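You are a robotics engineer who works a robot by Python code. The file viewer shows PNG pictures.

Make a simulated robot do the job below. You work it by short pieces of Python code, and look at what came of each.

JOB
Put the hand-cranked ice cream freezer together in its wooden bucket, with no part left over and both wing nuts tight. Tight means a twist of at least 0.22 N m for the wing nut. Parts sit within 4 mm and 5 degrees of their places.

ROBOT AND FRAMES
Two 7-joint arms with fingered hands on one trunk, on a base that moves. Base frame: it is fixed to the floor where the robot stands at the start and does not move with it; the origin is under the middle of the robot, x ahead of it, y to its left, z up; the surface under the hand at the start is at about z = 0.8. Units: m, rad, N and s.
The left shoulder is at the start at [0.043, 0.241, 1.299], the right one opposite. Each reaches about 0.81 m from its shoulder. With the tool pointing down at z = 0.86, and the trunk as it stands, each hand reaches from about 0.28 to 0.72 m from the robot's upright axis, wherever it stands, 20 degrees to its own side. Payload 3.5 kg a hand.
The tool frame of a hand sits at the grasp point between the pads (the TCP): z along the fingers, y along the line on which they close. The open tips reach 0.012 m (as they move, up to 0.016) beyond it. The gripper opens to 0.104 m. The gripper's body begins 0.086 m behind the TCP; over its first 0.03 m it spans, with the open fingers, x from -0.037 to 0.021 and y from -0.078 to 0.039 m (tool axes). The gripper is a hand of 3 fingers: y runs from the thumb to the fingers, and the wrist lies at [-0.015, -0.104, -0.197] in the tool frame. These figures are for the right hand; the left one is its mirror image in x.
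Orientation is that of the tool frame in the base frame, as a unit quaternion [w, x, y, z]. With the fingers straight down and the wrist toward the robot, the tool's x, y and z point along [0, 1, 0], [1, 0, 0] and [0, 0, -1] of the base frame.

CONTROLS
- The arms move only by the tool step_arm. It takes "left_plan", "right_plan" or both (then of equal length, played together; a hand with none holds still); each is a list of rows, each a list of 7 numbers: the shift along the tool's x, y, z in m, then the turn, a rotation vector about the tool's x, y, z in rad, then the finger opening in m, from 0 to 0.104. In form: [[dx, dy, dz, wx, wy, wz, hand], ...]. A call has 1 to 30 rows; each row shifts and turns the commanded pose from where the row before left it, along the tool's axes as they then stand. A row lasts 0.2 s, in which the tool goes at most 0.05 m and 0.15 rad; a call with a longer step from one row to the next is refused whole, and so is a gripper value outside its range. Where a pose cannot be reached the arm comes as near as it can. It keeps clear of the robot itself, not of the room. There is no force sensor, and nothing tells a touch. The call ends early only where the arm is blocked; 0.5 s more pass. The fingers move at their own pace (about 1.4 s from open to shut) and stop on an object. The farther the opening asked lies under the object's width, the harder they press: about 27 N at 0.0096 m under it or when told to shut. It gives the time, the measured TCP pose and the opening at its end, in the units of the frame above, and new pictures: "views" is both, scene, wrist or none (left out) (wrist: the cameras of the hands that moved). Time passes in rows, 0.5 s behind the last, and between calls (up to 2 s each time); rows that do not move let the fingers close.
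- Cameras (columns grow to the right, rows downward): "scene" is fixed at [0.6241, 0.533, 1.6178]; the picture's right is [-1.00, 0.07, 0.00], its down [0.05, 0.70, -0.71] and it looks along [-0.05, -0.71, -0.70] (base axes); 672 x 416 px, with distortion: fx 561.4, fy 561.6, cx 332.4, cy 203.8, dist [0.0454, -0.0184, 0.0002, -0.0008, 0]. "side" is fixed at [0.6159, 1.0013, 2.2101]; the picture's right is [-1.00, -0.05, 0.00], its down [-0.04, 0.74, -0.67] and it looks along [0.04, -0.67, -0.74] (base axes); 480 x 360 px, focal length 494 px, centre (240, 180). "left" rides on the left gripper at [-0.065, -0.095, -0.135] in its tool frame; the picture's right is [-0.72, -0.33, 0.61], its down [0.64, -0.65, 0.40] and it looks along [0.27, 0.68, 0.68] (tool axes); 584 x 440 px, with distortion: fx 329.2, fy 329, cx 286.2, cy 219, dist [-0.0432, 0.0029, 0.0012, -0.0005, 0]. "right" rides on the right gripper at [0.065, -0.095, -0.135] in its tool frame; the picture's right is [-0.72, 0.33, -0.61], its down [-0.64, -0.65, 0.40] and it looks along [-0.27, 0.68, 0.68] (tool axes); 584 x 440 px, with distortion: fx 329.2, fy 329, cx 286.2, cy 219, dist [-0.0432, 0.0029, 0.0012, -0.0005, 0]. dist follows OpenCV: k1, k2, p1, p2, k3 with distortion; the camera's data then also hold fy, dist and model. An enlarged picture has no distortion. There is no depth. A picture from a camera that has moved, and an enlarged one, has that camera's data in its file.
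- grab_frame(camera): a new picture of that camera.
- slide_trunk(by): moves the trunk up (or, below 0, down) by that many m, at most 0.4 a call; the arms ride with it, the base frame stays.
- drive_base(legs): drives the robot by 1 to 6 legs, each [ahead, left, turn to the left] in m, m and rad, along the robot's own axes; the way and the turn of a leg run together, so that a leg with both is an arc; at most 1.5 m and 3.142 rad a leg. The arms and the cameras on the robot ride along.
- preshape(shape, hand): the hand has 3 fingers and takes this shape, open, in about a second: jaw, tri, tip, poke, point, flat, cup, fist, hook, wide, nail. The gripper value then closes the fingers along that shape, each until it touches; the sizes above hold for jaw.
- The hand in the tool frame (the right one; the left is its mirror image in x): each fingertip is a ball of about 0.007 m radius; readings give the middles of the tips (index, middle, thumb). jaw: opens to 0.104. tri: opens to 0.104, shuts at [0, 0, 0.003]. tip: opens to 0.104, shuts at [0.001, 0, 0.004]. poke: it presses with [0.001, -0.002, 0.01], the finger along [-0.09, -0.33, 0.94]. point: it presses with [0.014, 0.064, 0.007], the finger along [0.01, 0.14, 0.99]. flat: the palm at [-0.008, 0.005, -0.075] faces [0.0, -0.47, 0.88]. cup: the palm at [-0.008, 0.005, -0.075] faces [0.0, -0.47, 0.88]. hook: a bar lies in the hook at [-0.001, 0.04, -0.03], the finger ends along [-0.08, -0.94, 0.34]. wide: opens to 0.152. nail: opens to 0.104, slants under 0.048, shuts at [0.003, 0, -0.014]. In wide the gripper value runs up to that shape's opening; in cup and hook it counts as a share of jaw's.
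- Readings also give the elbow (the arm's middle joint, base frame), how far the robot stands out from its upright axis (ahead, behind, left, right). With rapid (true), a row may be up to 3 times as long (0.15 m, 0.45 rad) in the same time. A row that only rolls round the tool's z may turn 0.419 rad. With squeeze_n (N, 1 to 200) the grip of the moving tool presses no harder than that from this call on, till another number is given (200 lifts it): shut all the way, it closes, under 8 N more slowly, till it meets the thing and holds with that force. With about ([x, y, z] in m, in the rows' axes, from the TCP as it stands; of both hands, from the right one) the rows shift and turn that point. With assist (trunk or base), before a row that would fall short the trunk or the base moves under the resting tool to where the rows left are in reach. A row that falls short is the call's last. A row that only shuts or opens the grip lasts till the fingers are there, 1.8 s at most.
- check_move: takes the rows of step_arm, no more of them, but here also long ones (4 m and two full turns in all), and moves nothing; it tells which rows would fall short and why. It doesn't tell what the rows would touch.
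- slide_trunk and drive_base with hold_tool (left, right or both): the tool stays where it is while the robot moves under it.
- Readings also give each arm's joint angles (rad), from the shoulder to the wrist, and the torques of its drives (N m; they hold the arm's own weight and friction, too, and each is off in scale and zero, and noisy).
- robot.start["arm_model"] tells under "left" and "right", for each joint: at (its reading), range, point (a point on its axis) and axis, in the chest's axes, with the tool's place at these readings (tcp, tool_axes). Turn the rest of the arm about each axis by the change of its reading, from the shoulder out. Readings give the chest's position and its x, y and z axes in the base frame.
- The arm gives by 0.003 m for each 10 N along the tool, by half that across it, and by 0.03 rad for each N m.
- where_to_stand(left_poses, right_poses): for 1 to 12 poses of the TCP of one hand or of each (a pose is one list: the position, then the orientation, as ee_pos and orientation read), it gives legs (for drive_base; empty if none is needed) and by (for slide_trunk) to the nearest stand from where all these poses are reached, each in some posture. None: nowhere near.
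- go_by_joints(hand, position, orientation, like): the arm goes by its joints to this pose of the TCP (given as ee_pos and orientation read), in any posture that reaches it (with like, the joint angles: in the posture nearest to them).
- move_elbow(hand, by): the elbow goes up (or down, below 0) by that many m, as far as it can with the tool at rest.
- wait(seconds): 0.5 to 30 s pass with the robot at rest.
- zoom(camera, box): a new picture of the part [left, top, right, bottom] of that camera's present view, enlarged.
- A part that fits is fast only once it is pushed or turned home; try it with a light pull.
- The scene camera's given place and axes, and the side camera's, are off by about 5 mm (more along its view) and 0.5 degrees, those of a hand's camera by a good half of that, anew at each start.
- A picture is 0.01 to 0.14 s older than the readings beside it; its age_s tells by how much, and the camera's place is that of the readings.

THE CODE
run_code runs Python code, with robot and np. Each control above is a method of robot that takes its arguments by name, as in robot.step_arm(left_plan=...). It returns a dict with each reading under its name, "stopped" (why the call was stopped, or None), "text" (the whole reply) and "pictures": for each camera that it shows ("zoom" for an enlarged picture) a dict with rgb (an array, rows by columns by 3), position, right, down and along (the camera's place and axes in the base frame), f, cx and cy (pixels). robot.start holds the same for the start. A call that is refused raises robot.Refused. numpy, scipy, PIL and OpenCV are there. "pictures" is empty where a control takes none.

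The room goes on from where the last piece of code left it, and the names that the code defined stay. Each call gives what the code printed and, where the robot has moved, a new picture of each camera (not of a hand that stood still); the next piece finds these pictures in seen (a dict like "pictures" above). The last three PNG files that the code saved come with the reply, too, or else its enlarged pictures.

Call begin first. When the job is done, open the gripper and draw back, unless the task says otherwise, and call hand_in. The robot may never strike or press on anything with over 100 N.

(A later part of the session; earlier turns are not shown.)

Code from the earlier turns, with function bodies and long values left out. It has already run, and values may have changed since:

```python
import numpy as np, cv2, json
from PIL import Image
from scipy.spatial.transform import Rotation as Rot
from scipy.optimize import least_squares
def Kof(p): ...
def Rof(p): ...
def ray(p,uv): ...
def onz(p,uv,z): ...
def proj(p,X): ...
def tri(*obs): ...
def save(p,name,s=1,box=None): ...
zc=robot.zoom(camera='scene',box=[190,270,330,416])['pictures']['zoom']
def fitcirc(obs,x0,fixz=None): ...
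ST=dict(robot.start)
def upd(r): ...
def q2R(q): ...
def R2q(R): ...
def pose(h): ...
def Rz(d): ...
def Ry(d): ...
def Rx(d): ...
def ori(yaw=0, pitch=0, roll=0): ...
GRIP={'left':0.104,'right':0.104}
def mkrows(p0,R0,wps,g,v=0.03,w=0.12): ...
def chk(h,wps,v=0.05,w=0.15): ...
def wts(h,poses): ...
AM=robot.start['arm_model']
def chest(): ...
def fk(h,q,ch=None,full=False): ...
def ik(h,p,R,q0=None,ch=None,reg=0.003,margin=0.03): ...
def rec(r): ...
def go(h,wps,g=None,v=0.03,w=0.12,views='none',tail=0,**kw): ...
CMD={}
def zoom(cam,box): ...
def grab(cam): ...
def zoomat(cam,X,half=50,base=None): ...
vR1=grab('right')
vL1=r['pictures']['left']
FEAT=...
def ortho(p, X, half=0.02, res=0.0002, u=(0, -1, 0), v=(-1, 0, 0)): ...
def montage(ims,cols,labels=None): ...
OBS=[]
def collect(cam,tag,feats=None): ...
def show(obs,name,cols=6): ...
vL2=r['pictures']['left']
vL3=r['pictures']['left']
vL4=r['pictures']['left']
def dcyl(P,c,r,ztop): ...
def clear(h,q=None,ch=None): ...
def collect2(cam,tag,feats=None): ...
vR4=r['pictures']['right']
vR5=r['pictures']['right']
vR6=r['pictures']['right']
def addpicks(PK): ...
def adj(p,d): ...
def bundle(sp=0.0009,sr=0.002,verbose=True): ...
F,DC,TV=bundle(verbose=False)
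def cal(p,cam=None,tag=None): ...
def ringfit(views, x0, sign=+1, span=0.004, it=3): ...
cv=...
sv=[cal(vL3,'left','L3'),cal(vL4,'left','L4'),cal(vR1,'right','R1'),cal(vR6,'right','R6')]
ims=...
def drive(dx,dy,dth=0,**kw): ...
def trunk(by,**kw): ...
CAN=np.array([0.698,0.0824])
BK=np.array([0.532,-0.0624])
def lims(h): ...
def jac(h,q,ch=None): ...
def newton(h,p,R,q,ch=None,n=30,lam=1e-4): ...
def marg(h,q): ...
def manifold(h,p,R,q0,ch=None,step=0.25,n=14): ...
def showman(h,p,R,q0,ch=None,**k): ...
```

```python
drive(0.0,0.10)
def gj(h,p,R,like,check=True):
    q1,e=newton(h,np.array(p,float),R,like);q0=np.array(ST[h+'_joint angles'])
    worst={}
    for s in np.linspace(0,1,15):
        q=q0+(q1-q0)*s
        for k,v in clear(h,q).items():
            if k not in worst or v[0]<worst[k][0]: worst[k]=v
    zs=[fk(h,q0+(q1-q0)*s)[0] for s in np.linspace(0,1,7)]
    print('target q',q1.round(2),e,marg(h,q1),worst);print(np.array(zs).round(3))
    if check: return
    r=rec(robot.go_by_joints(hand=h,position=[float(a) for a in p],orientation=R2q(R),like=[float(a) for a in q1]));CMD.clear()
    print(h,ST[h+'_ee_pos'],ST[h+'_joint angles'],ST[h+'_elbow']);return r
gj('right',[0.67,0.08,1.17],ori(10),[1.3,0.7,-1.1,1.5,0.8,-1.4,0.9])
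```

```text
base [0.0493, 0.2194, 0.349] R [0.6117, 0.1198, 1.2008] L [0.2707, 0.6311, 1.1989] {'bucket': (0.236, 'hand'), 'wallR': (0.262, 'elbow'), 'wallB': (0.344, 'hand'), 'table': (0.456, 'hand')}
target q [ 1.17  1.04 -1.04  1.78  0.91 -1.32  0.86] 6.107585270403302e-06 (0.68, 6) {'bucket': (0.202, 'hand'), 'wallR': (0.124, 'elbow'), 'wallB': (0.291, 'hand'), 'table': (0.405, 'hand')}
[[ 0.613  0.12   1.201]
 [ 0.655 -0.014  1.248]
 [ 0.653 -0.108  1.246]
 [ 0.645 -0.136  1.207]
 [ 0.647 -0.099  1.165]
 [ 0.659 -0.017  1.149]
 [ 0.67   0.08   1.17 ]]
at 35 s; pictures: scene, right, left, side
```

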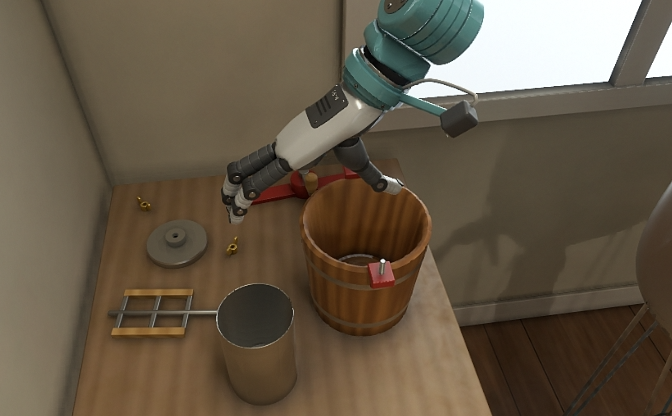

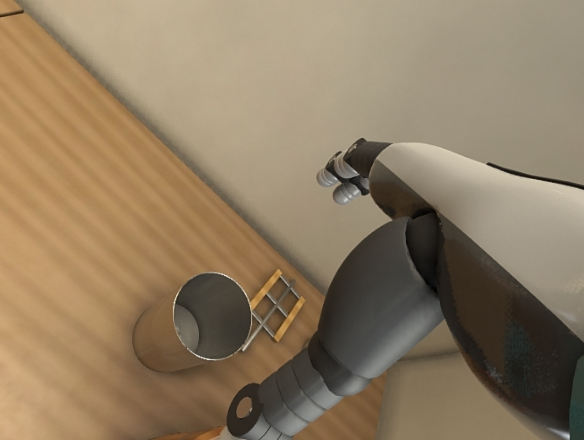

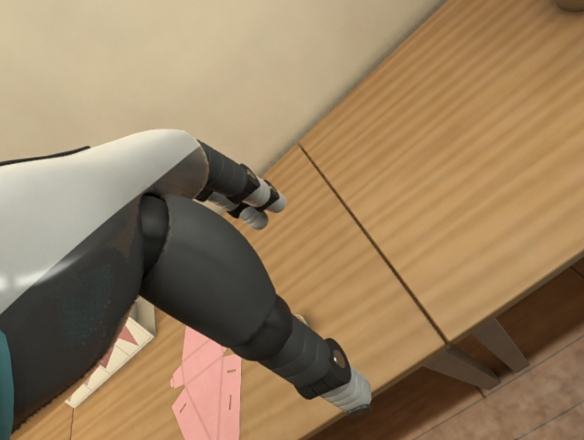

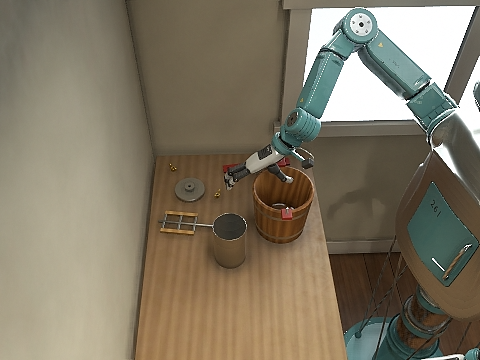

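```python
r=go('right',[([0.66,-0.08,1.20],ori(0,0))]);print(clear('right'))
gj('right',[0.66,-0.05,1.19],ori(0),[1.1,0.9,-0.9,1.5,0.8,-1.4,0.9],check=False)
print(chk('right',[([*CAN,1.05],ori(0)),([*CAN,0.945],ori(0)),([*CAN,1.18],ori(0)),([*BK,1.18],ori(0)),([*BK,0.955],ori(0))]))
```

```text
right at [ 0.6607 -0.0817  1.2023] err mm [ 0.7 -1.7  2.3] deg [-0.32  0.32  0.  ] gap 0.1518 elbow [0.3255, -0.2367, 1.4603] q [-0.403, 1.906, 0.246, 1.784, 1.328, -0.84, 0.888]
{'bucket': (0.253, 'hand'), 'wallR': (0.156, 'elbow'), 'wallB': (0.313, 'hand'), 'table': (0.458, 'hand')}
target q [ 0.95  1.34 -0.79  1.83  1.02 -1.28  0.8 ] 2.644396669343812e-07 (0.68, 4) {'bucket': (0.217, 'hand'), 'wallR': (0.125, 'elbow'), 'wallB': (0.312, 'hand'), 'table': (0.433, 'hand')}
[[ 0.662 -0.081  1.203]
 [ 0.654 -0.12   1.205]
 [ 0.646 -0.139  1.198]
 [ 0.642 -0.137  1.187]
 [ 0.644 -0.119  1.179]
 [ 0.65  -0.088  1.179]
 [ 0.66  -0.05   1.19 ]]
right [0.6595, -0.0501, 1.1906] [0.927, 1.332, -0.763, 1.826, 1.012, -1.288, 0.798] [0.3396, -0.2355, 1.3407]
every row is in reach
right fingertips at the last pose, as now bent (base frame): [[0.616, -0.056, 0.969], [0.616, -0.073, 0.967], [0.45, -0.062, 0.969]]
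at 40 s; pictures: scene, right, side
```

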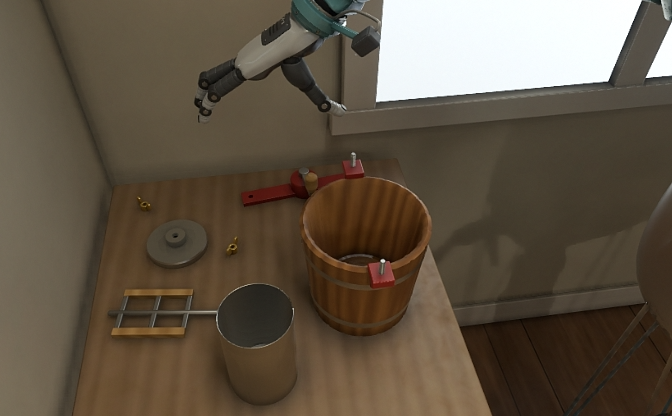

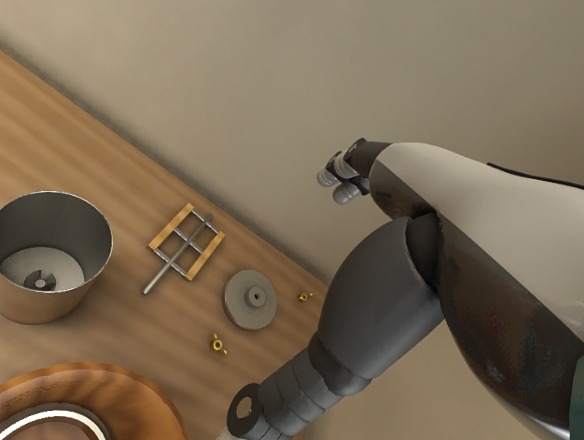

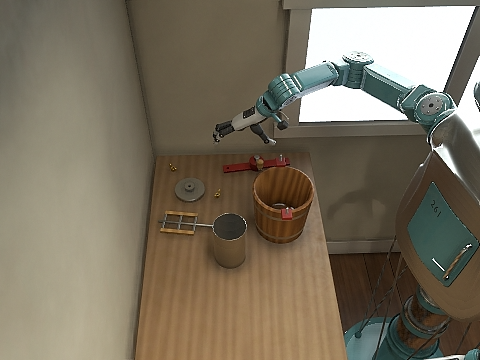

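```python
r=go('right',[([*CAN,1.05],ori(0))],g=0.106,tail=5);print(ST['right_fingertips'])
def grid(im,half,res,step=0.01):
    im=im.copy();n=im.shape[0];c=(n-1)/2;ov=im.copy()
    for k in range(-int(half/step),int(half/step)+1):
        t=int(round(c+k*step/res));col=(255,255,0) if k==0 else (0,255,255)
        cv2.line(ov,(t,0),(t,n),col,1);cv2.line(ov,(0,t),(n,t),col,1)
    return cv2.addWeighted(im,0.75,ov,0.25,0)
def handside(h,name,cam='scene',half=0.11):
    P,R=pose(h);C=P-R[:,2]*0.04;z=cal(zoomat(cam,C,75));im=ortho(z,C,half,0.0003,u=-R[:,1],v=R[:,2])
    Image.fromarray(grid(im,half,0.0003)).save(name)
handside('right','m.png')
```

```text
right at [0.6979 0.0816 1.0492] err mm [-0.1 -0.8 -0.8] deg [ 0.16 -0.16 -0.08] gap 0.1057 elbow [0.3984, -0.1338, 1.2488] q [0.866, 0.846, -0.92, 1.546, 0.586, -1.211, 0.974]
[[0.0057, 0.059, 0.0017], [-0.0109, 0.0603, 0.0035], [-0.0005, -0.0601, 0.0004]]
at 42 s; pictures: scene, right, side, m.png
```

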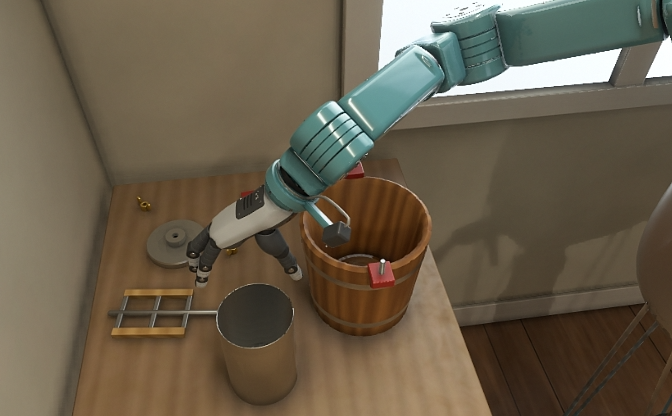

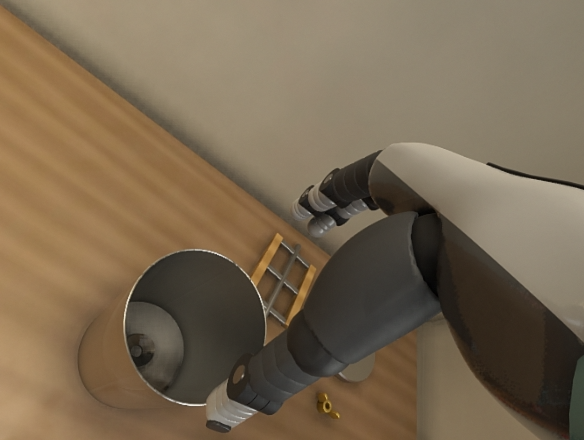

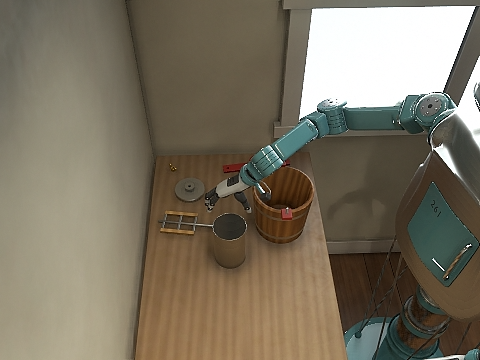

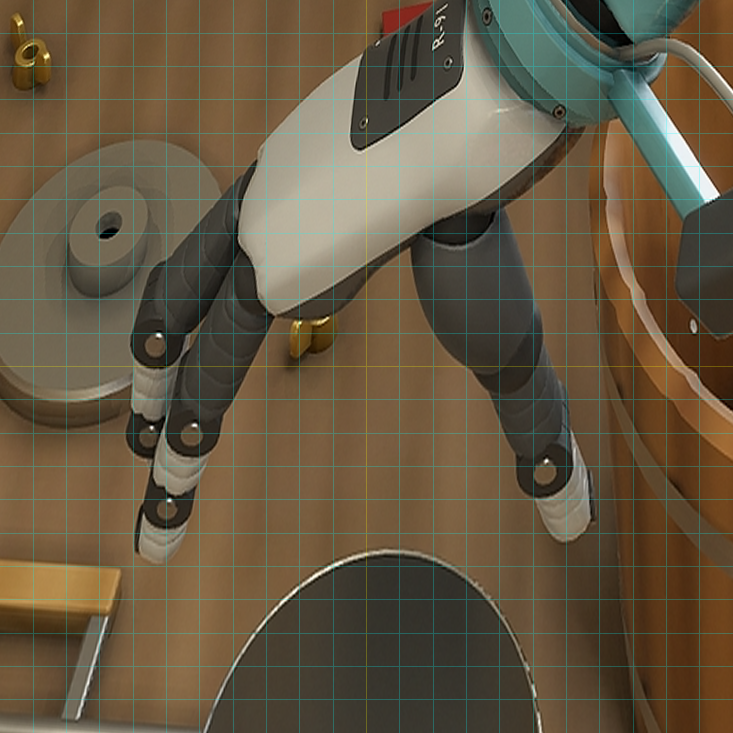

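```python
NC={}
def go(h,wps,g=None,v=0.03,w=0.12,views='none',tail=0,learn=True,quiet=False,**kw):
    if g is not None: GRIP[h]=g
    if CMD.get(h) is None: CMD[h]=pose(h);NC[h]=1
    p,R=CMD[h]
    rows=(mkrows(p,R,wps,GRIP[h],v,w) if wps else [])+[[0,0,0,0,0,0,GRIP[h]]]*tail
    pe,Re=(np.array(wps[-1][0],float),wps[-1][1]) if wps else (p,R)
    r=None;bad=False
    for i in range(0,len(rows),30):
        last=i+30>=len(rows)
        r=rec(robot.step_arm(**{h+'_plan':rows[i:i+30]},views=views if last else 'none',**kw))
        extra=[l for l in r['text'].split('\n') if not l.startswith(('t:','left_','right_','trunk travel','robot x','stands out','chest ')) and 'allow a turn' not in l and l.strip()]
        if extra: print('  >>',extra)
        if r.get('stopped') or any('short' in l for l in extra): bad=True;break
    P,RR=pose(h);e=P-pe;er=Rot.from_matrix(RR@Re.T).as_rotvec()
    if not quiet or bad: print(h,'at',P,'err mm',(e*1000).round(1),'deg',np.degrees(er).round(2),'gap',ST[h+'_finger_gap'],'q',np.round(ST[h+'_joint angles'],2))
    if bad or np.linalg.norm(e)>0.012: CMD[h]=None;r['bad']=True
    elif learn:
        NC[h]=min(NC[h]+1,5);CMD[h]=(pe+e/NC[h],Rot.from_rotvec(er/NC[h]).as_matrix()@Re)
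    else: CMD[h]=(pe,Re)
    return r
def cmd(h): return CMD[h] if CMD.get(h) is not None else pose(h)
def rel(h,d,**k):
    p,R=cmd(h);return go(h,[(p+np.array(d,float),R)],**k)
def tq(h): return np.array(ST[h+'_joint torques'])
def wrench(h,dtau):
    J=jac(h,ST[h+'_joint angles'])[0];W=np.diag([1,1,1,1,3,3,3.])
    return np.linalg.lstsq(W@J.T,W@dtau,rcond=None)[0]
r=go('right',[([CAN[0],CAN[1]+0.001,1.0],ori(0))],g=0.14,tail=3)
r=go('right',[([CAN[0],CAN[1]+0.001,0.951],ori(0))],v=0.012);print(ST['right_fingertips'],tq('right'),clear('right'))
handside('right','m.png')
```

```text
right at [0.6969 0.0844 1.0015] err mm [-1.1  1.   1.5] deg [ 0.16 -0.16 -0.08] gap 0.1411 q [ 0.8   0.8  -0.94  1.45  0.52 -1.11  0.99]
right at [0.6991 0.0846 0.951 ] err mm [1.1 1.2 0. ] deg [-0.41 -0.24 -0.16] gap 0.1411 q [ 0.77  0.73 -0.99  1.31  0.46 -0.98  1.02]
[[0.0061, 0.0766, -0.0106], [-0.011, 0.0766, -0.0077], [-0.0001, -0.0781, -0.0081]] [13.16  4.3   6.48  1.78 -0.4   0.31  0.1 ] {'bucket': (0.071, 'wrist'), 'wallR': (0.279, 'elbow'), 'wallB': (0.262, 'hand'), 'table': (0.209, 'hand')}
at 45 s; pictures: scene, right, side, m.png
```

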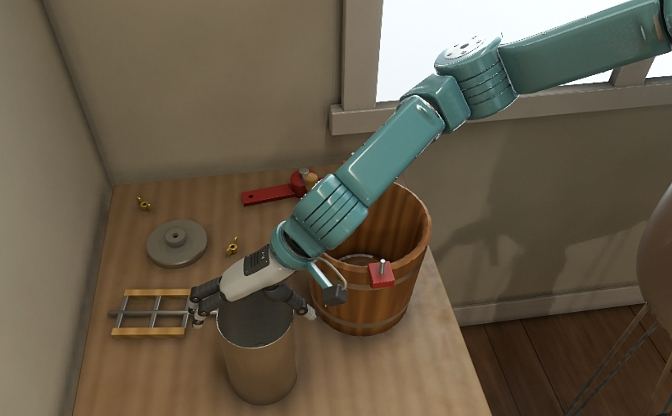

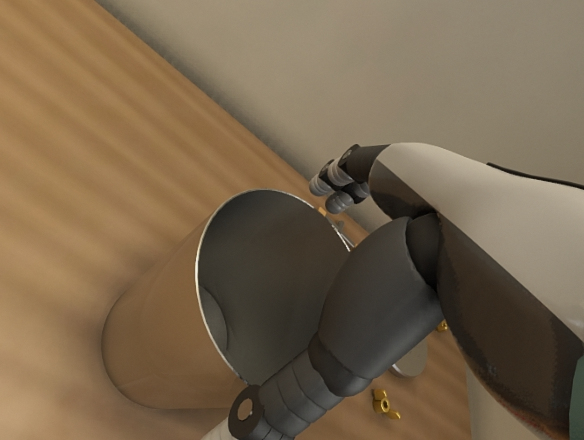

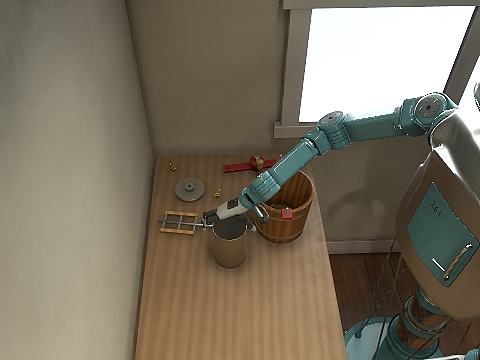

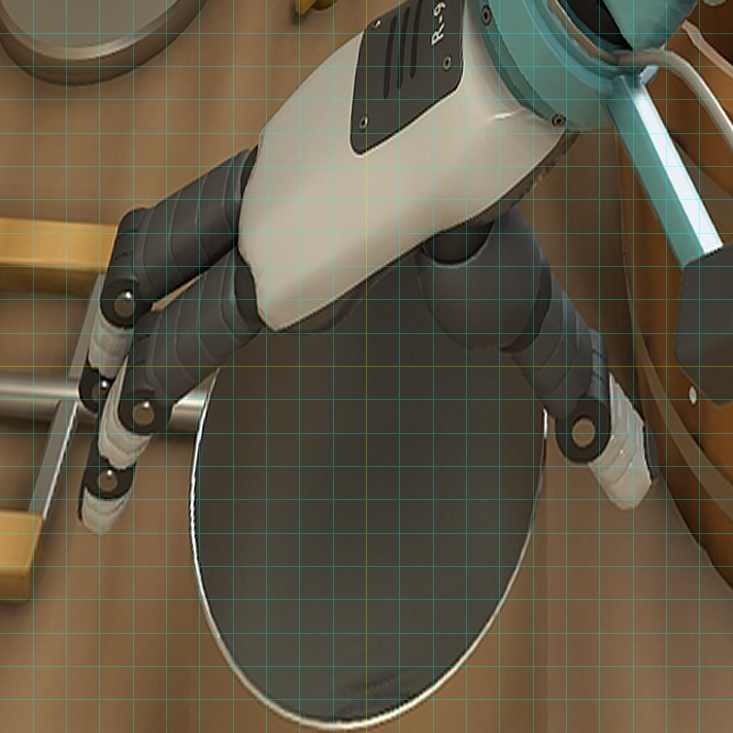

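```python
for g in (0.128,0.118):
    r=go('right',[],g=g,tail=1,learn=False,squeeze_n=20);print(ST['right_fingertips'])
r=go('right',[],g=0.08,tail=3,learn=False,squeeze_n=20);print(ST['right_fingertips'],tq('right'))
handside('right','m.png')
```

```text
right at [0.6993 0.0845 0.9514] err mm [0.9 0.7 0.4] deg [-0.27 -0.16 -0.11] gap 0.1276 q [ 0.77  0.73 -0.99  1.31  0.46 -0.98  1.02]
[[0.0064, 0.07, -0.0044], [-0.0095, 0.0714, -0.0034], [-0.0002, -0.071, -0.0052]]
right at [0.6993 0.0845 0.9514] err mm [0.9 0.7 0.4] deg [-0.27 -0.16 -0.11] gap 0.1168 q [ 0.77  0.73 -0.99  1.31  0.46 -0.98  1.02]
[[0.0059, 0.0634, -0.0004], [-0.0111, 0.0644, 0.0011], [-0.0001, -0.0634, -0.0011]]
right at [0.6978 0.0852 0.9527] err mm [-0.6  1.4  1.7] deg [-0.19 -0.08 -0.11] gap 0.1045 q [ 0.77  0.73 -0.99  1.31  0.46 -0.98  1.02]
[[0.0058, 0.0602, 0.0026], [-0.0108, 0.0567, 0.0047], [0.0001, -0.0613, 0.0012]] [11.14  4.48  5.28  1.21 -0.27  0.11  0.05]
at 49 s; pictures: scene, right, side, m.png
```

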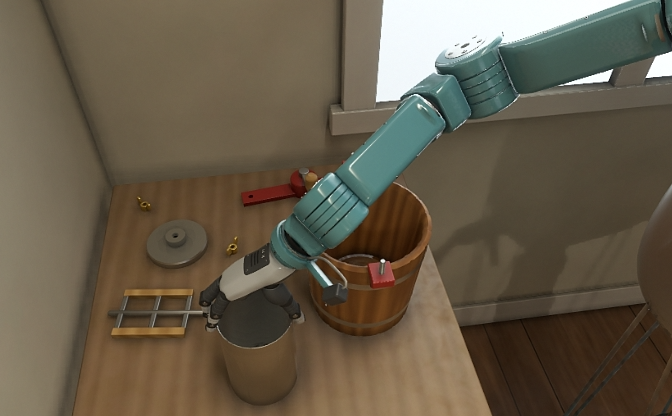

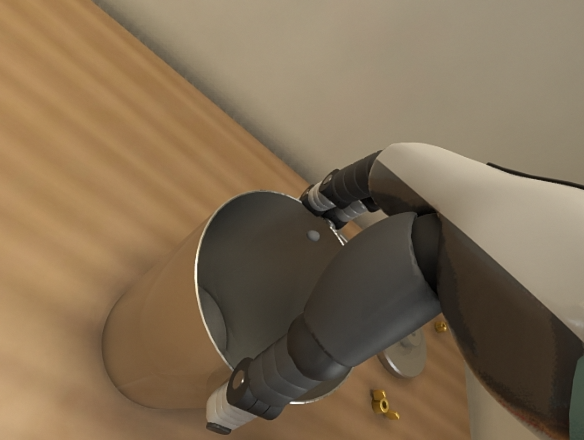

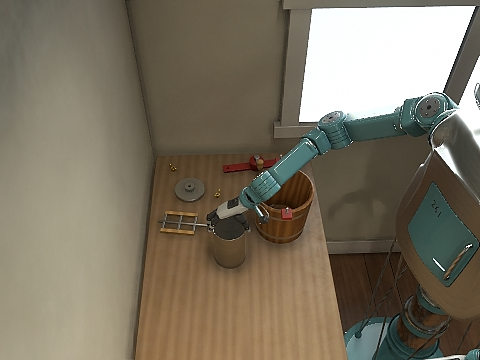

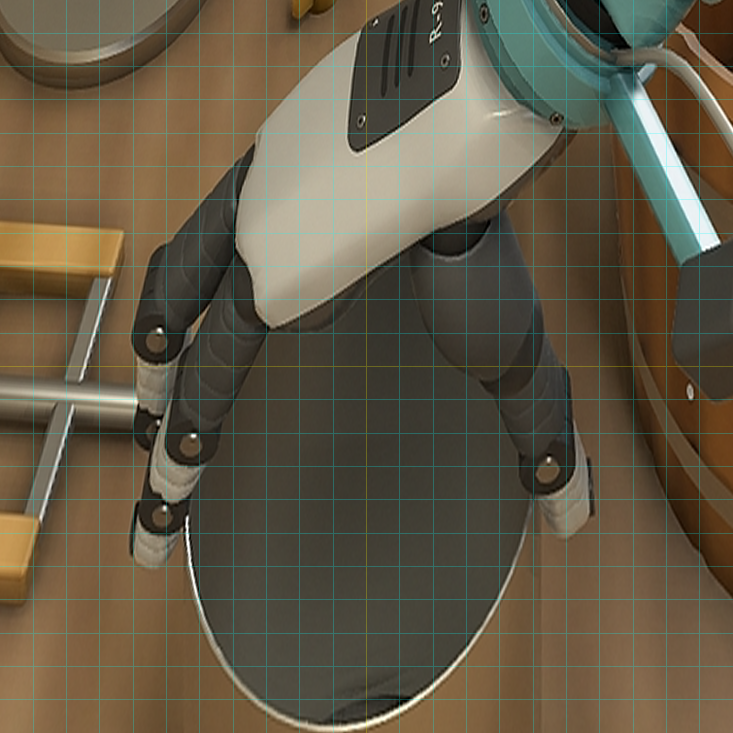

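```python
a0=grab('right')
r=rel('right',[0,0,0.015],v=0.005,learn=False);print(ST['right_fingertips'],tq('right'))
a1=grab('right')
Image.fromarray(montage([a0['rgb'],a1['rgb']],2)).save('v.png')
z=zoomat('scene',[*CAN,0.89],90)
```

```text
right at [0.6994 0.0841 0.9655] err mm [ 1.   0.3 -0.5] deg [-0.03  0.41  0.05] gap 0.099 q [ 0.78  0.75 -0.98  1.35  0.49 -1.02  1.  ]
[[0.0067, 0.0581, 0.0022], [-0.0108, 0.0571, 0.0044], [-0.0001, -0.0592, 0.0018]] [15.11  4.88  8.06  2.17 -0.43  0.5   0.07]
at 50 s; pictures: scene, right, side, v.png
```

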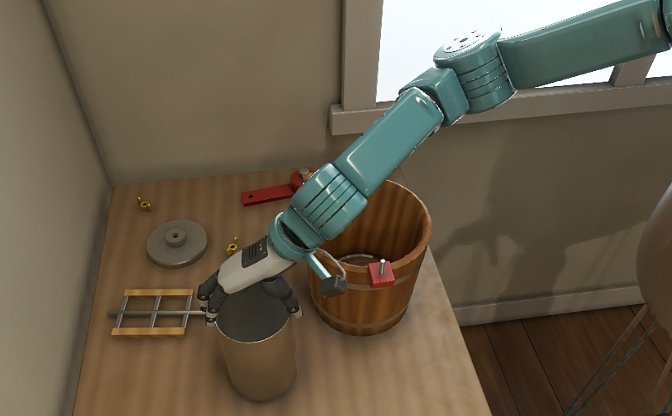

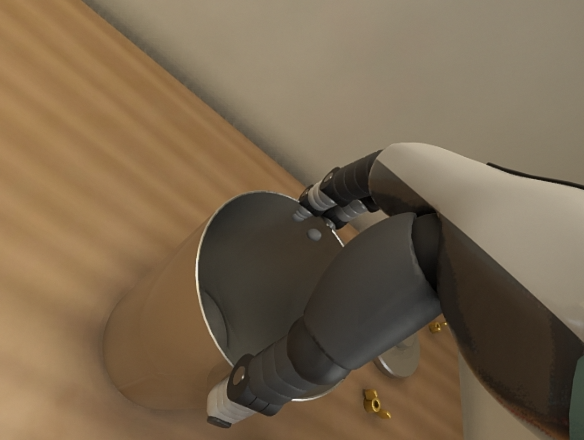

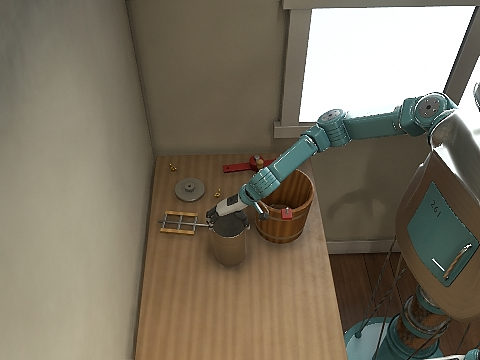

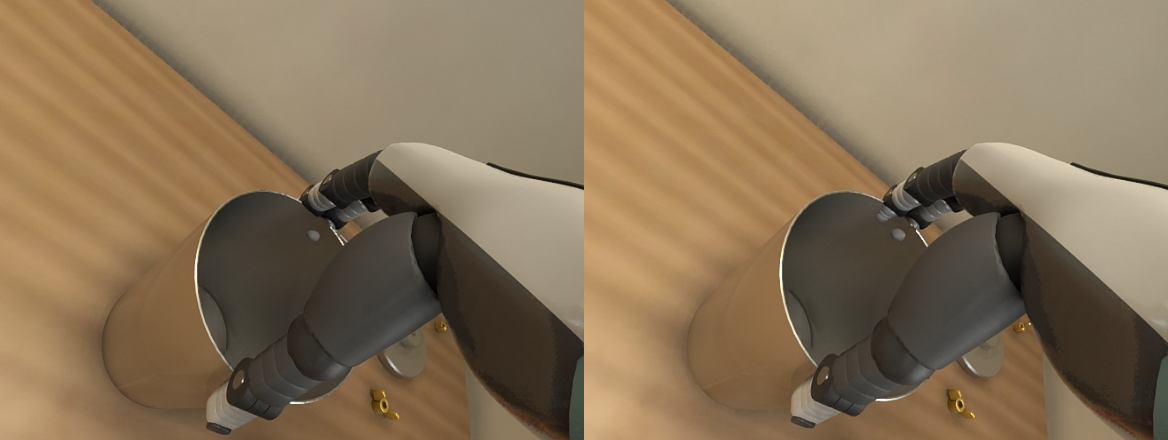

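```python
r=rec(robot.wait(seconds=4));print(ST['right_fingertips'],ST['right_finger_gap'],tq('right'))
a2=grab('right')
def blend(a,b):
    A=cv2.cvtColor(a['rgb'],cv2.COLOR_RGB2GRAY);B=cv2.cvtColor(b['rgb'],cv2.COLOR_RGB2GRAY);return np.dstack([A,B,B])
save(montage([blend(a0,a1)[150:440,80:400],blend(a1,a2)[150:440,80:400]],2),'v.png',2)
```

```text
[[0.0057, 0.0589, 0.003], [-0.0108, 0.0571, 0.0044], [-0.0001, -0.0592, 0.0018]] 0.0984 [14.75  4.56  7.92  2.14 -0.52  0.59  0.12]
at 54 s; pictures: scene, side, v.png
```

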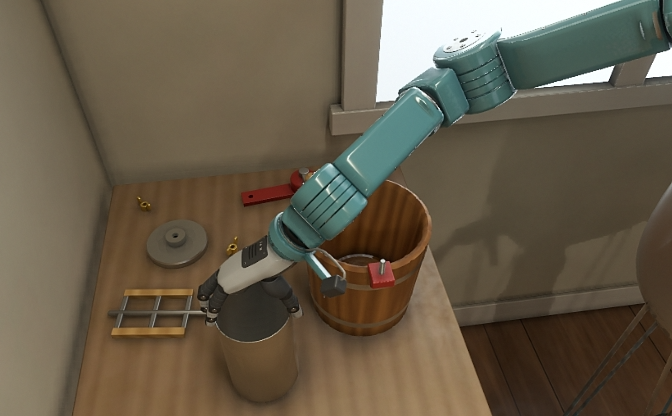

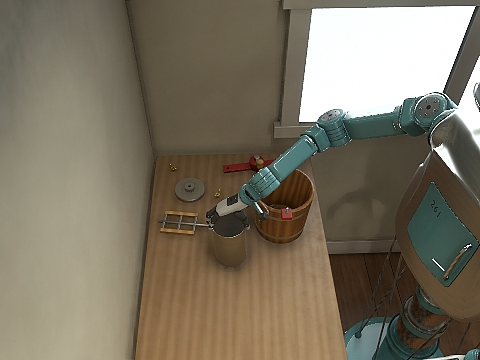

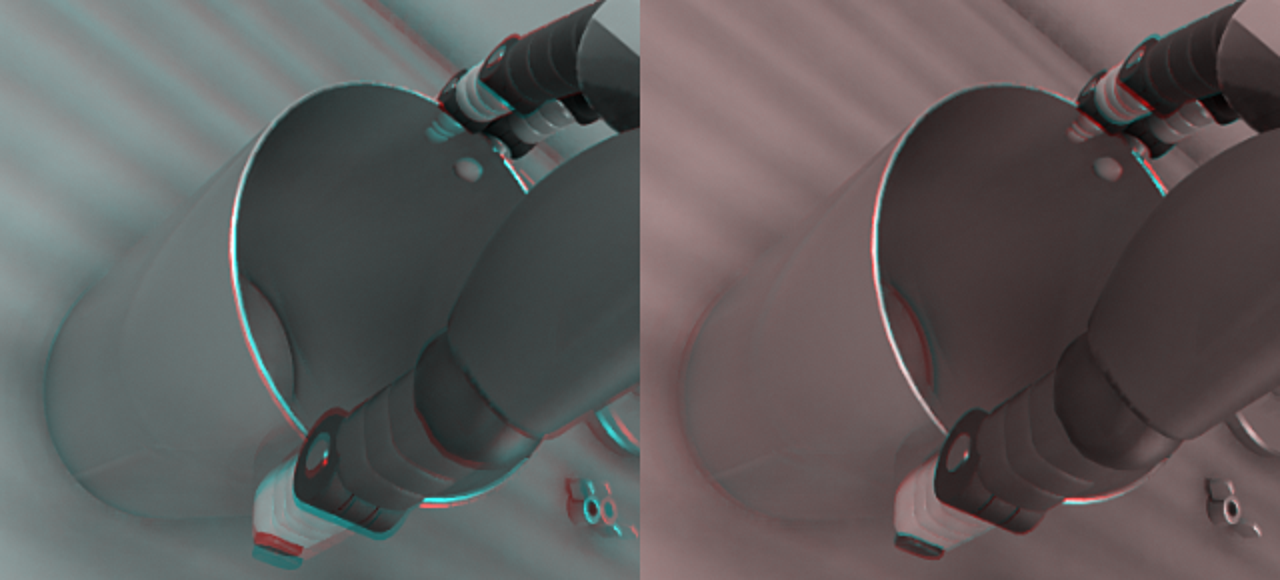

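```python
r=go('right',[([CAN[0],CAN[1]+0.001,1.18],ori(0))],v=0.025,learn=False);print(ST['right_fingertips'],tq('right'))
a3=grab('right')
ok=ST['right_finger_gap']>0.09
if ok:
    r=go('right',[([BK[0],BK[1]+0.001,1.18],ori(0))],v=0.02,learn=False);print(ST['right_fingertips'],tq('right'),clear('right'))
a4=grab('right')
save(montage([blend(a2,a3)[150:440,80:400],blend(a3,a4)[150:440,80:400]],2),'v.png',2)
```

```text
right at [0.702  0.0808 1.1797] err mm [ 4.  -2.6 -0.3] deg [-0.16  0.32  0.  ] gap 0.0983 q [ 1.1   0.87 -0.85  1.63  0.75 -1.5   0.87]
[[0.0057, 0.0589, 0.003], [-0.0108, 0.0557, 0.0036], [-0.0001, -0.0592, 0.0018]] [15.56  2.78  8.67  1.35 -0.57  0.62  0.07]
right at [ 0.5366 -0.0634  1.1832] err mm [ 4.6 -2.   3.2] deg [-0.16  0.32  0.  ] gap 0.0935 q [ 0.75  1.81 -0.83  2.33  1.05 -1.05  1.14]
[[0.0063, 0.056, 0.0026], [-0.01, 0.0556, 0.0035], [-0.0001, -0.0592, 0.0018]] [ 5.84  8.14  8.32 -0.61 -0.64  0.45  0.14] {'bucket': (0.223, 'hand'), 'wallR': (0.117, 'elbow'), 'wallB': (0.437, 'hand'), 'table': (0.437, 'hand')}
at 59 s; pictures: scene, right, side, v.png
```

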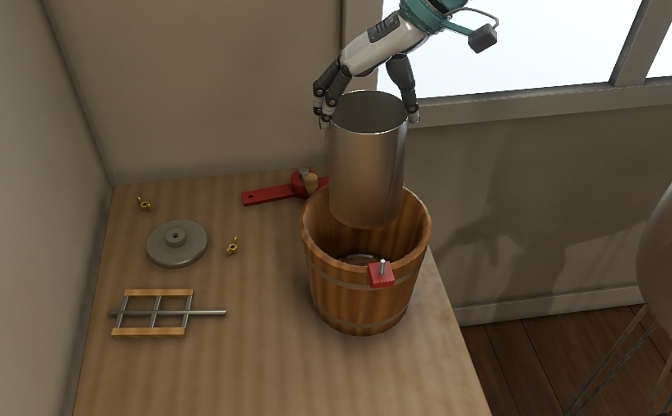

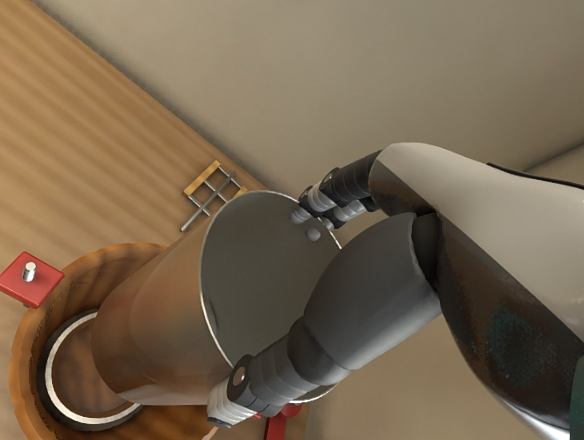

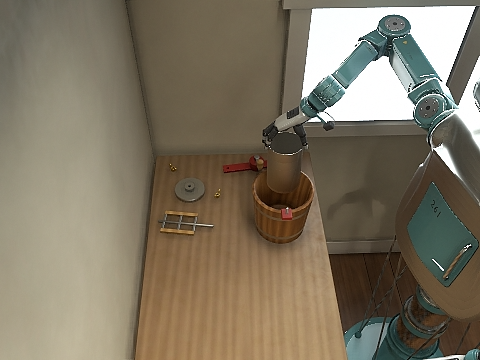

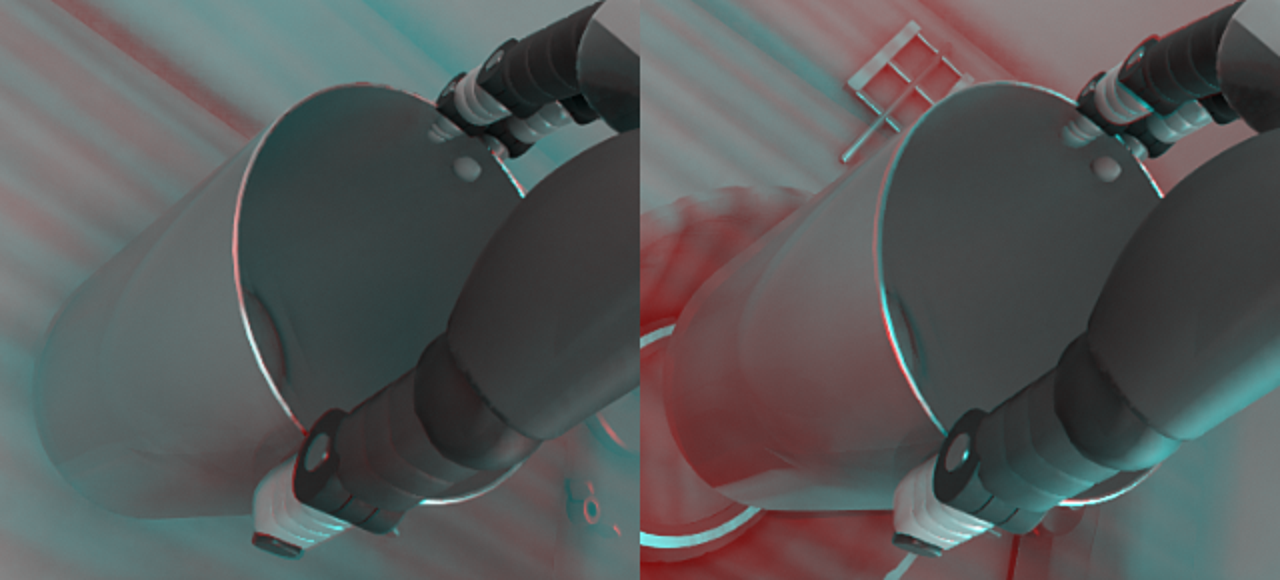

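```python
zs=zoom('scene',[290,80,450,240]);zr=zoom('right',[20,170,380,440]);zd=zoom('side',[250,120,330,200])
```

```text
at 59 s; pictures: 166_zoom.png, 167_zoom.png, 168_zoom.png
```

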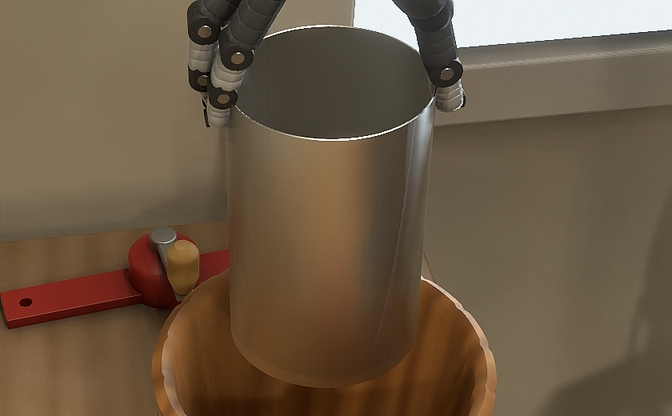

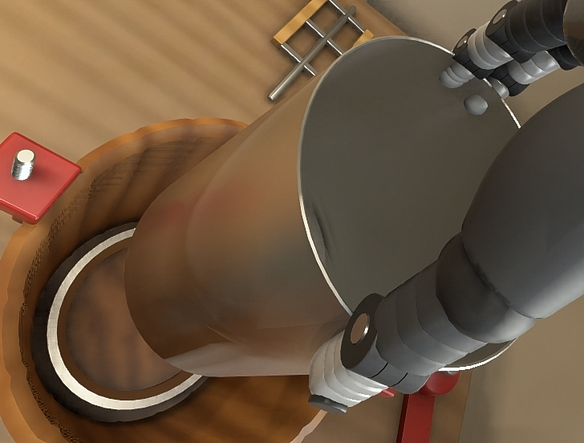

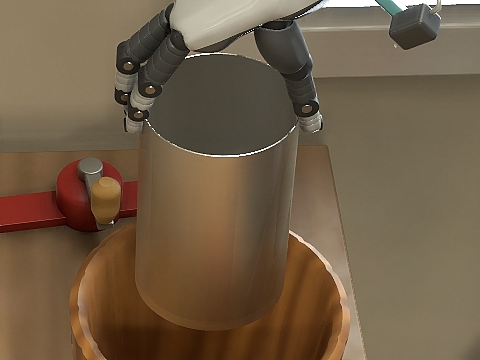

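```python
def fitcyl(top,bot,x0,r=0.0527,H=0.167,rb=0.053):
    T=[ray(p,uv) for p,pts in top for uv in pts];B=[ray(p,uv) for p,pts in bot for uv in pts]
    def ax(x): a=np.array([x[3],x[4],1.]);return a/np.linalg.norm(a)
    def res(x):
        a=ax(x);out=[]
        for L,c,rr in((T,x[:3],r),(B,x[:3]-a*H,rb)):
            for o,v in L:
                P=o+v*((c-o)@a/(v@a));out.append(np.linalg.norm(P-c)-rr)
        return out
    s=least_squares(res,np.r_[x0,0,0],x_scale=0.001);a=ax(s.x)
    return s.x[:3],s.x[:3]-a*H,a,np.round(s.fun*1000,1)
zs_,zr_,zd_=cal(zs),cal(zr),cal(zd)
top=[(zs_,[(335,139),(270,129),(400,126),(330,26),(390,37),(270,39)]),(zr_,[(299,165),(320,265),(395,37),(330,68),(445,49),(515,118),(480,366)]),(zd_,[(225,155),(170,144),(275,143),(225,54)])]
bot=[(zs_,[(330,387),(260,370),(390,369),(233,335)]),(zr_,[(124,275),(135,322),(165,359),(136,225)]),(zd_,[(212,330),(160,315),(262,315)])]
ct,cb,ca,rs=fitcyl(top,bot,[0.535,-0.062,1.195]);print(ct,cb,ca,rs,np.degrees(np.arccos(ca[2])));print(pose('right')[0],cmd('right')[0])
```

```text
[ 0.5396 -0.0668  1.1933] [ 0.5354 -0.0603  1.0265] [ 0.0251 -0.0393  0.9989] [-0.9 -1.5  1.1 -3.6 -1.9 -6.5 -1.8 -1.3  0.8 -0.6  2.   2.5  1.  -1.  -0.5  1.  -3.3 -2.7 -2.7 -0.7 -2.3  0.3 -1.2 -1.7  1.9 -2.2 -2.7 -1.2] 2.6752820461095577
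[ 0.5366 -0.0634  1.1832] [ 0.532  -0.0614  1.18  ]
at 59 s; pictures: none, as the robot has not moved
```

```python
def fitcyl(top,bot,x0,r=0.052,H=0.167):
    T=[ray(p,uv) for p,pts in top for uv in pts];B=[ray(p,uv) for p,pts in bot for uv in pts]
    def ax(x): a=np.array([x[3],x[4],1.]);return a/np.linalg.norm(a)
    def res(x):
        a=ax(x);out=[]
        for L,c in((T,x[:3]),(B,x[:3]-a*x[6])):
            for o,v in L:
                P=o+v*((c-o)@a/(v@a));out.append(np.linalg.norm(P-c)-x[5])
        return out+[(x[6]-H)*0.3]
    s=least_squares(res,np.r_[x0,0,0,r,H],x_scale=0.001,loss='soft_l1',f_scale=0.001);a=ax(s.x)
    return s.x[:3],s.x[:3]-a*s.x[6],a,s.x[5:],np.round(s.fun*1000,1)
ct,cb,ca,rh,rs=fitcyl(top,bot,[0.535,-0.062,1.195]);print(ct,cb,ca,rh,rs)
def circ(c,r,a=(0,0,1),n=60):
    a=np.array(a,float);u=np.cross(a,[0.3,1,0.1]);u/=np.linalg.norm(u);v=np.cross(a,u);t=np.linspace(0,2*np.pi,n,endpoint=False)[:,None]
    return np.array(c)+r*(np.cos(t)*u+np.sin(t)*v)
def draw(p,*sets,rad=1):
    im=np.array(p['rgb']).copy();cols=[(0,255,0),(0,255,255),(255,0,255),(255,255,0),(80,80,255)]
    for i,P in enumerate(sets):
        for uv in np.atleast_2d(proj(p,P)):
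            if np.abs(uv).max()<3000: cv2.circle(im,(int(round(uv[0])),int(round(uv[1]))),rad,cols[i%5],-1)
    return im
save(montage([draw(p,circ(ct,rh[0],ca),circ(cb,rh[0],ca),circ([*BK,0.835],0.063)) for p in(zs_,zr_,zd_)],2),'v.png')
```

```text
[ 0.5392 -0.0649  1.1941] [ 0.5353 -0.0564  1.0311] [ 0.0239 -0.0517  0.9984] [0.0515 0.1632] [ 0.2 -0.2  1.7 -0.6  0.1 -3.7 -1.8 -0.8  0.2 -1.3  1.9  4.1  3.2 -0.4  0.4  1.4 -0.3 -0.1 -0.1  0.8 -0.3 -0.4 -0.7  0.1  0.1 -0.  -0.5  0.3 -1.1]
at 59 s; pictures: v.png
```

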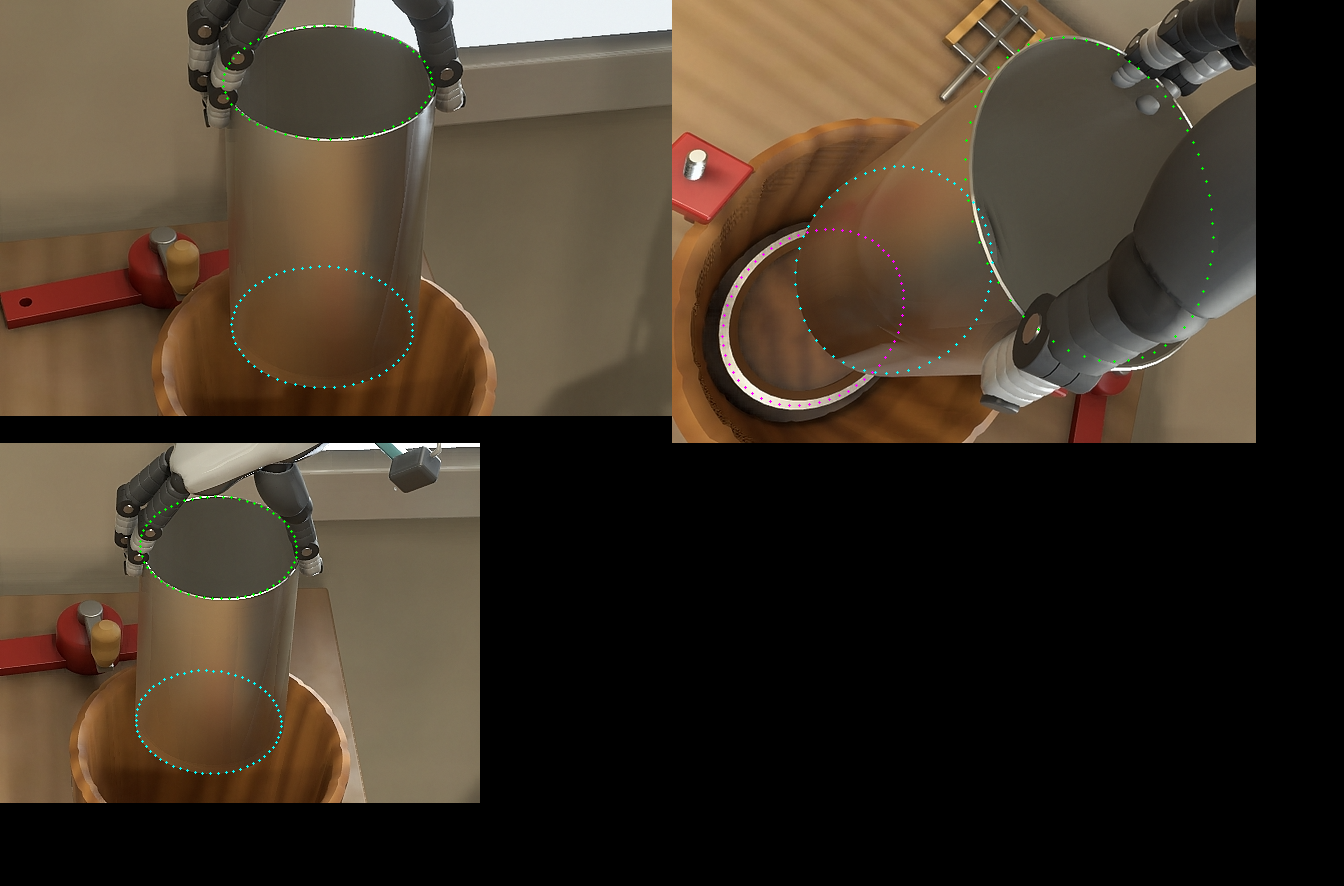

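```python
p,R=cmd('right');Rn=Rot.from_rotvec([-0.050,-0.022,0]).as_matrix()@R
off=np.array([0.0062,-0.0035])
r=go('right',[([*(BK-off),1.15],Rn),([*(BK-off),1.0],Rn)],v=0.025,learn=False);print(ST['right_fingertips'],tq('right'),clear('right'))
zs=zoom('scene',[290,160,450,300]);zr=zoom('right',[20,170,380,440])
```

```text
right at [ 0.5268 -0.0606  0.9975] err mm [ 1.  -1.7 -2.5] deg [0.03 0.37 0.15] gap 0.0935 q [ 0.48  1.5  -1.14  2.15  0.3  -0.93  1.54]
[[0.0063, 0.056, 0.0026], [-0.01, 0.0556, 0.0035], [-0.0001, -0.0592, 0.0018]] [ 6.6   9.87  7.45  1.44 -0.6  -0.08  0.09] {'bucket': (0.056, 'hand'), 'wallR': (0.129, 'elbow'), 'wallB': (0.448, 'hand'), 'table': (0.251, 'hand')}
at 61 s; pictures: scene, right, side, 170_zoom.png, 171_zoom.png
```

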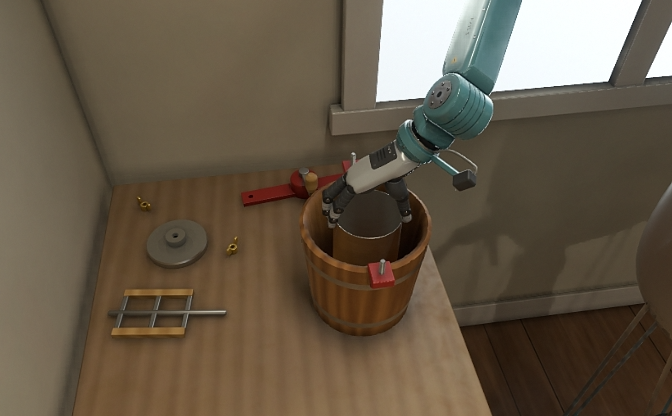

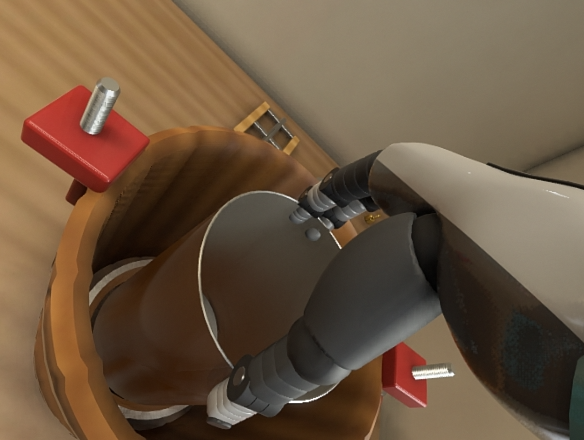

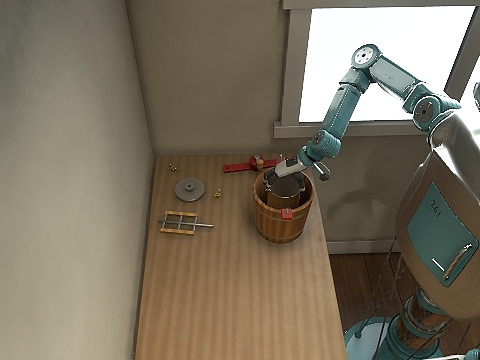

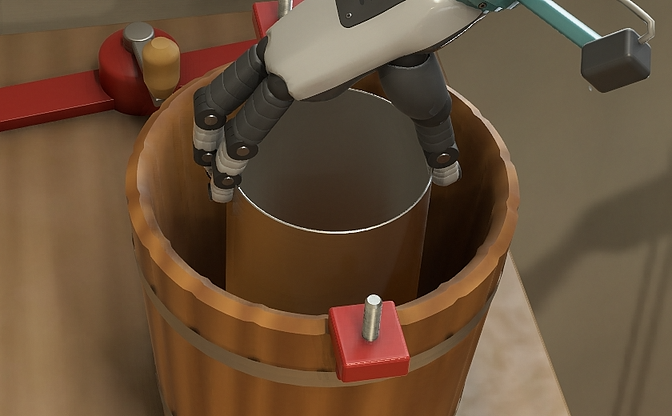

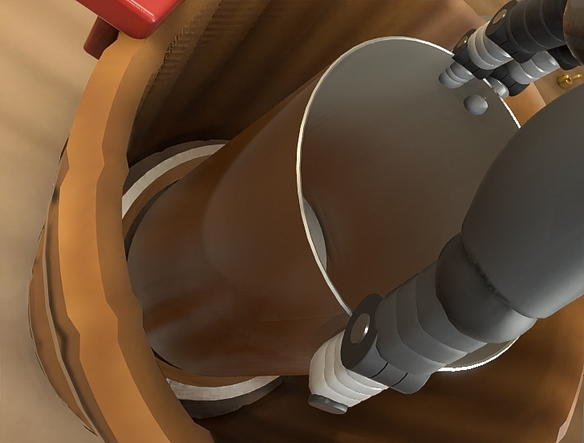

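```python
def fz(h,t0):
    J=jac(h,ST[h+'_joint angles'])[0][:3];return -np.linalg.lstsq(J.T,tq(h)-t0,rcond=None)[0]
t0=tq('right')
for d in (0.012,0.010,0.006,0.004,0.004,0.003):
    r=rel('right',[0,0,-d],v=0.005,learn=False,quiet=True);f=fz('right',t0)
    print(round(cmd('right')[0][2],4),pose('right')[0],f.round(1),ST['right_finger_gap'])
    if f[2]>8: break
zs=zoom('scene',[290,160,450,300]);zr=zoom('right',[20,170,380,440])
```

```text
0.988 [ 0.5278 -0.0597  0.9864] [-1.6 -0.7  3. ] 0.0934
0.978 [ 0.5286 -0.0604  0.9782] [-1.9 -0.6  3.8] 0.0934
0.972 [ 0.5296 -0.0598  0.9718] [-0.9 -0.5  3.5] 0.0934
0.968 [ 0.529  -0.0591  0.9714] [-1.  -0.2  9.2] 0.0932
at 65 s; pictures: scene, right, side, 177_zoom.png, 178_zoom.png
```

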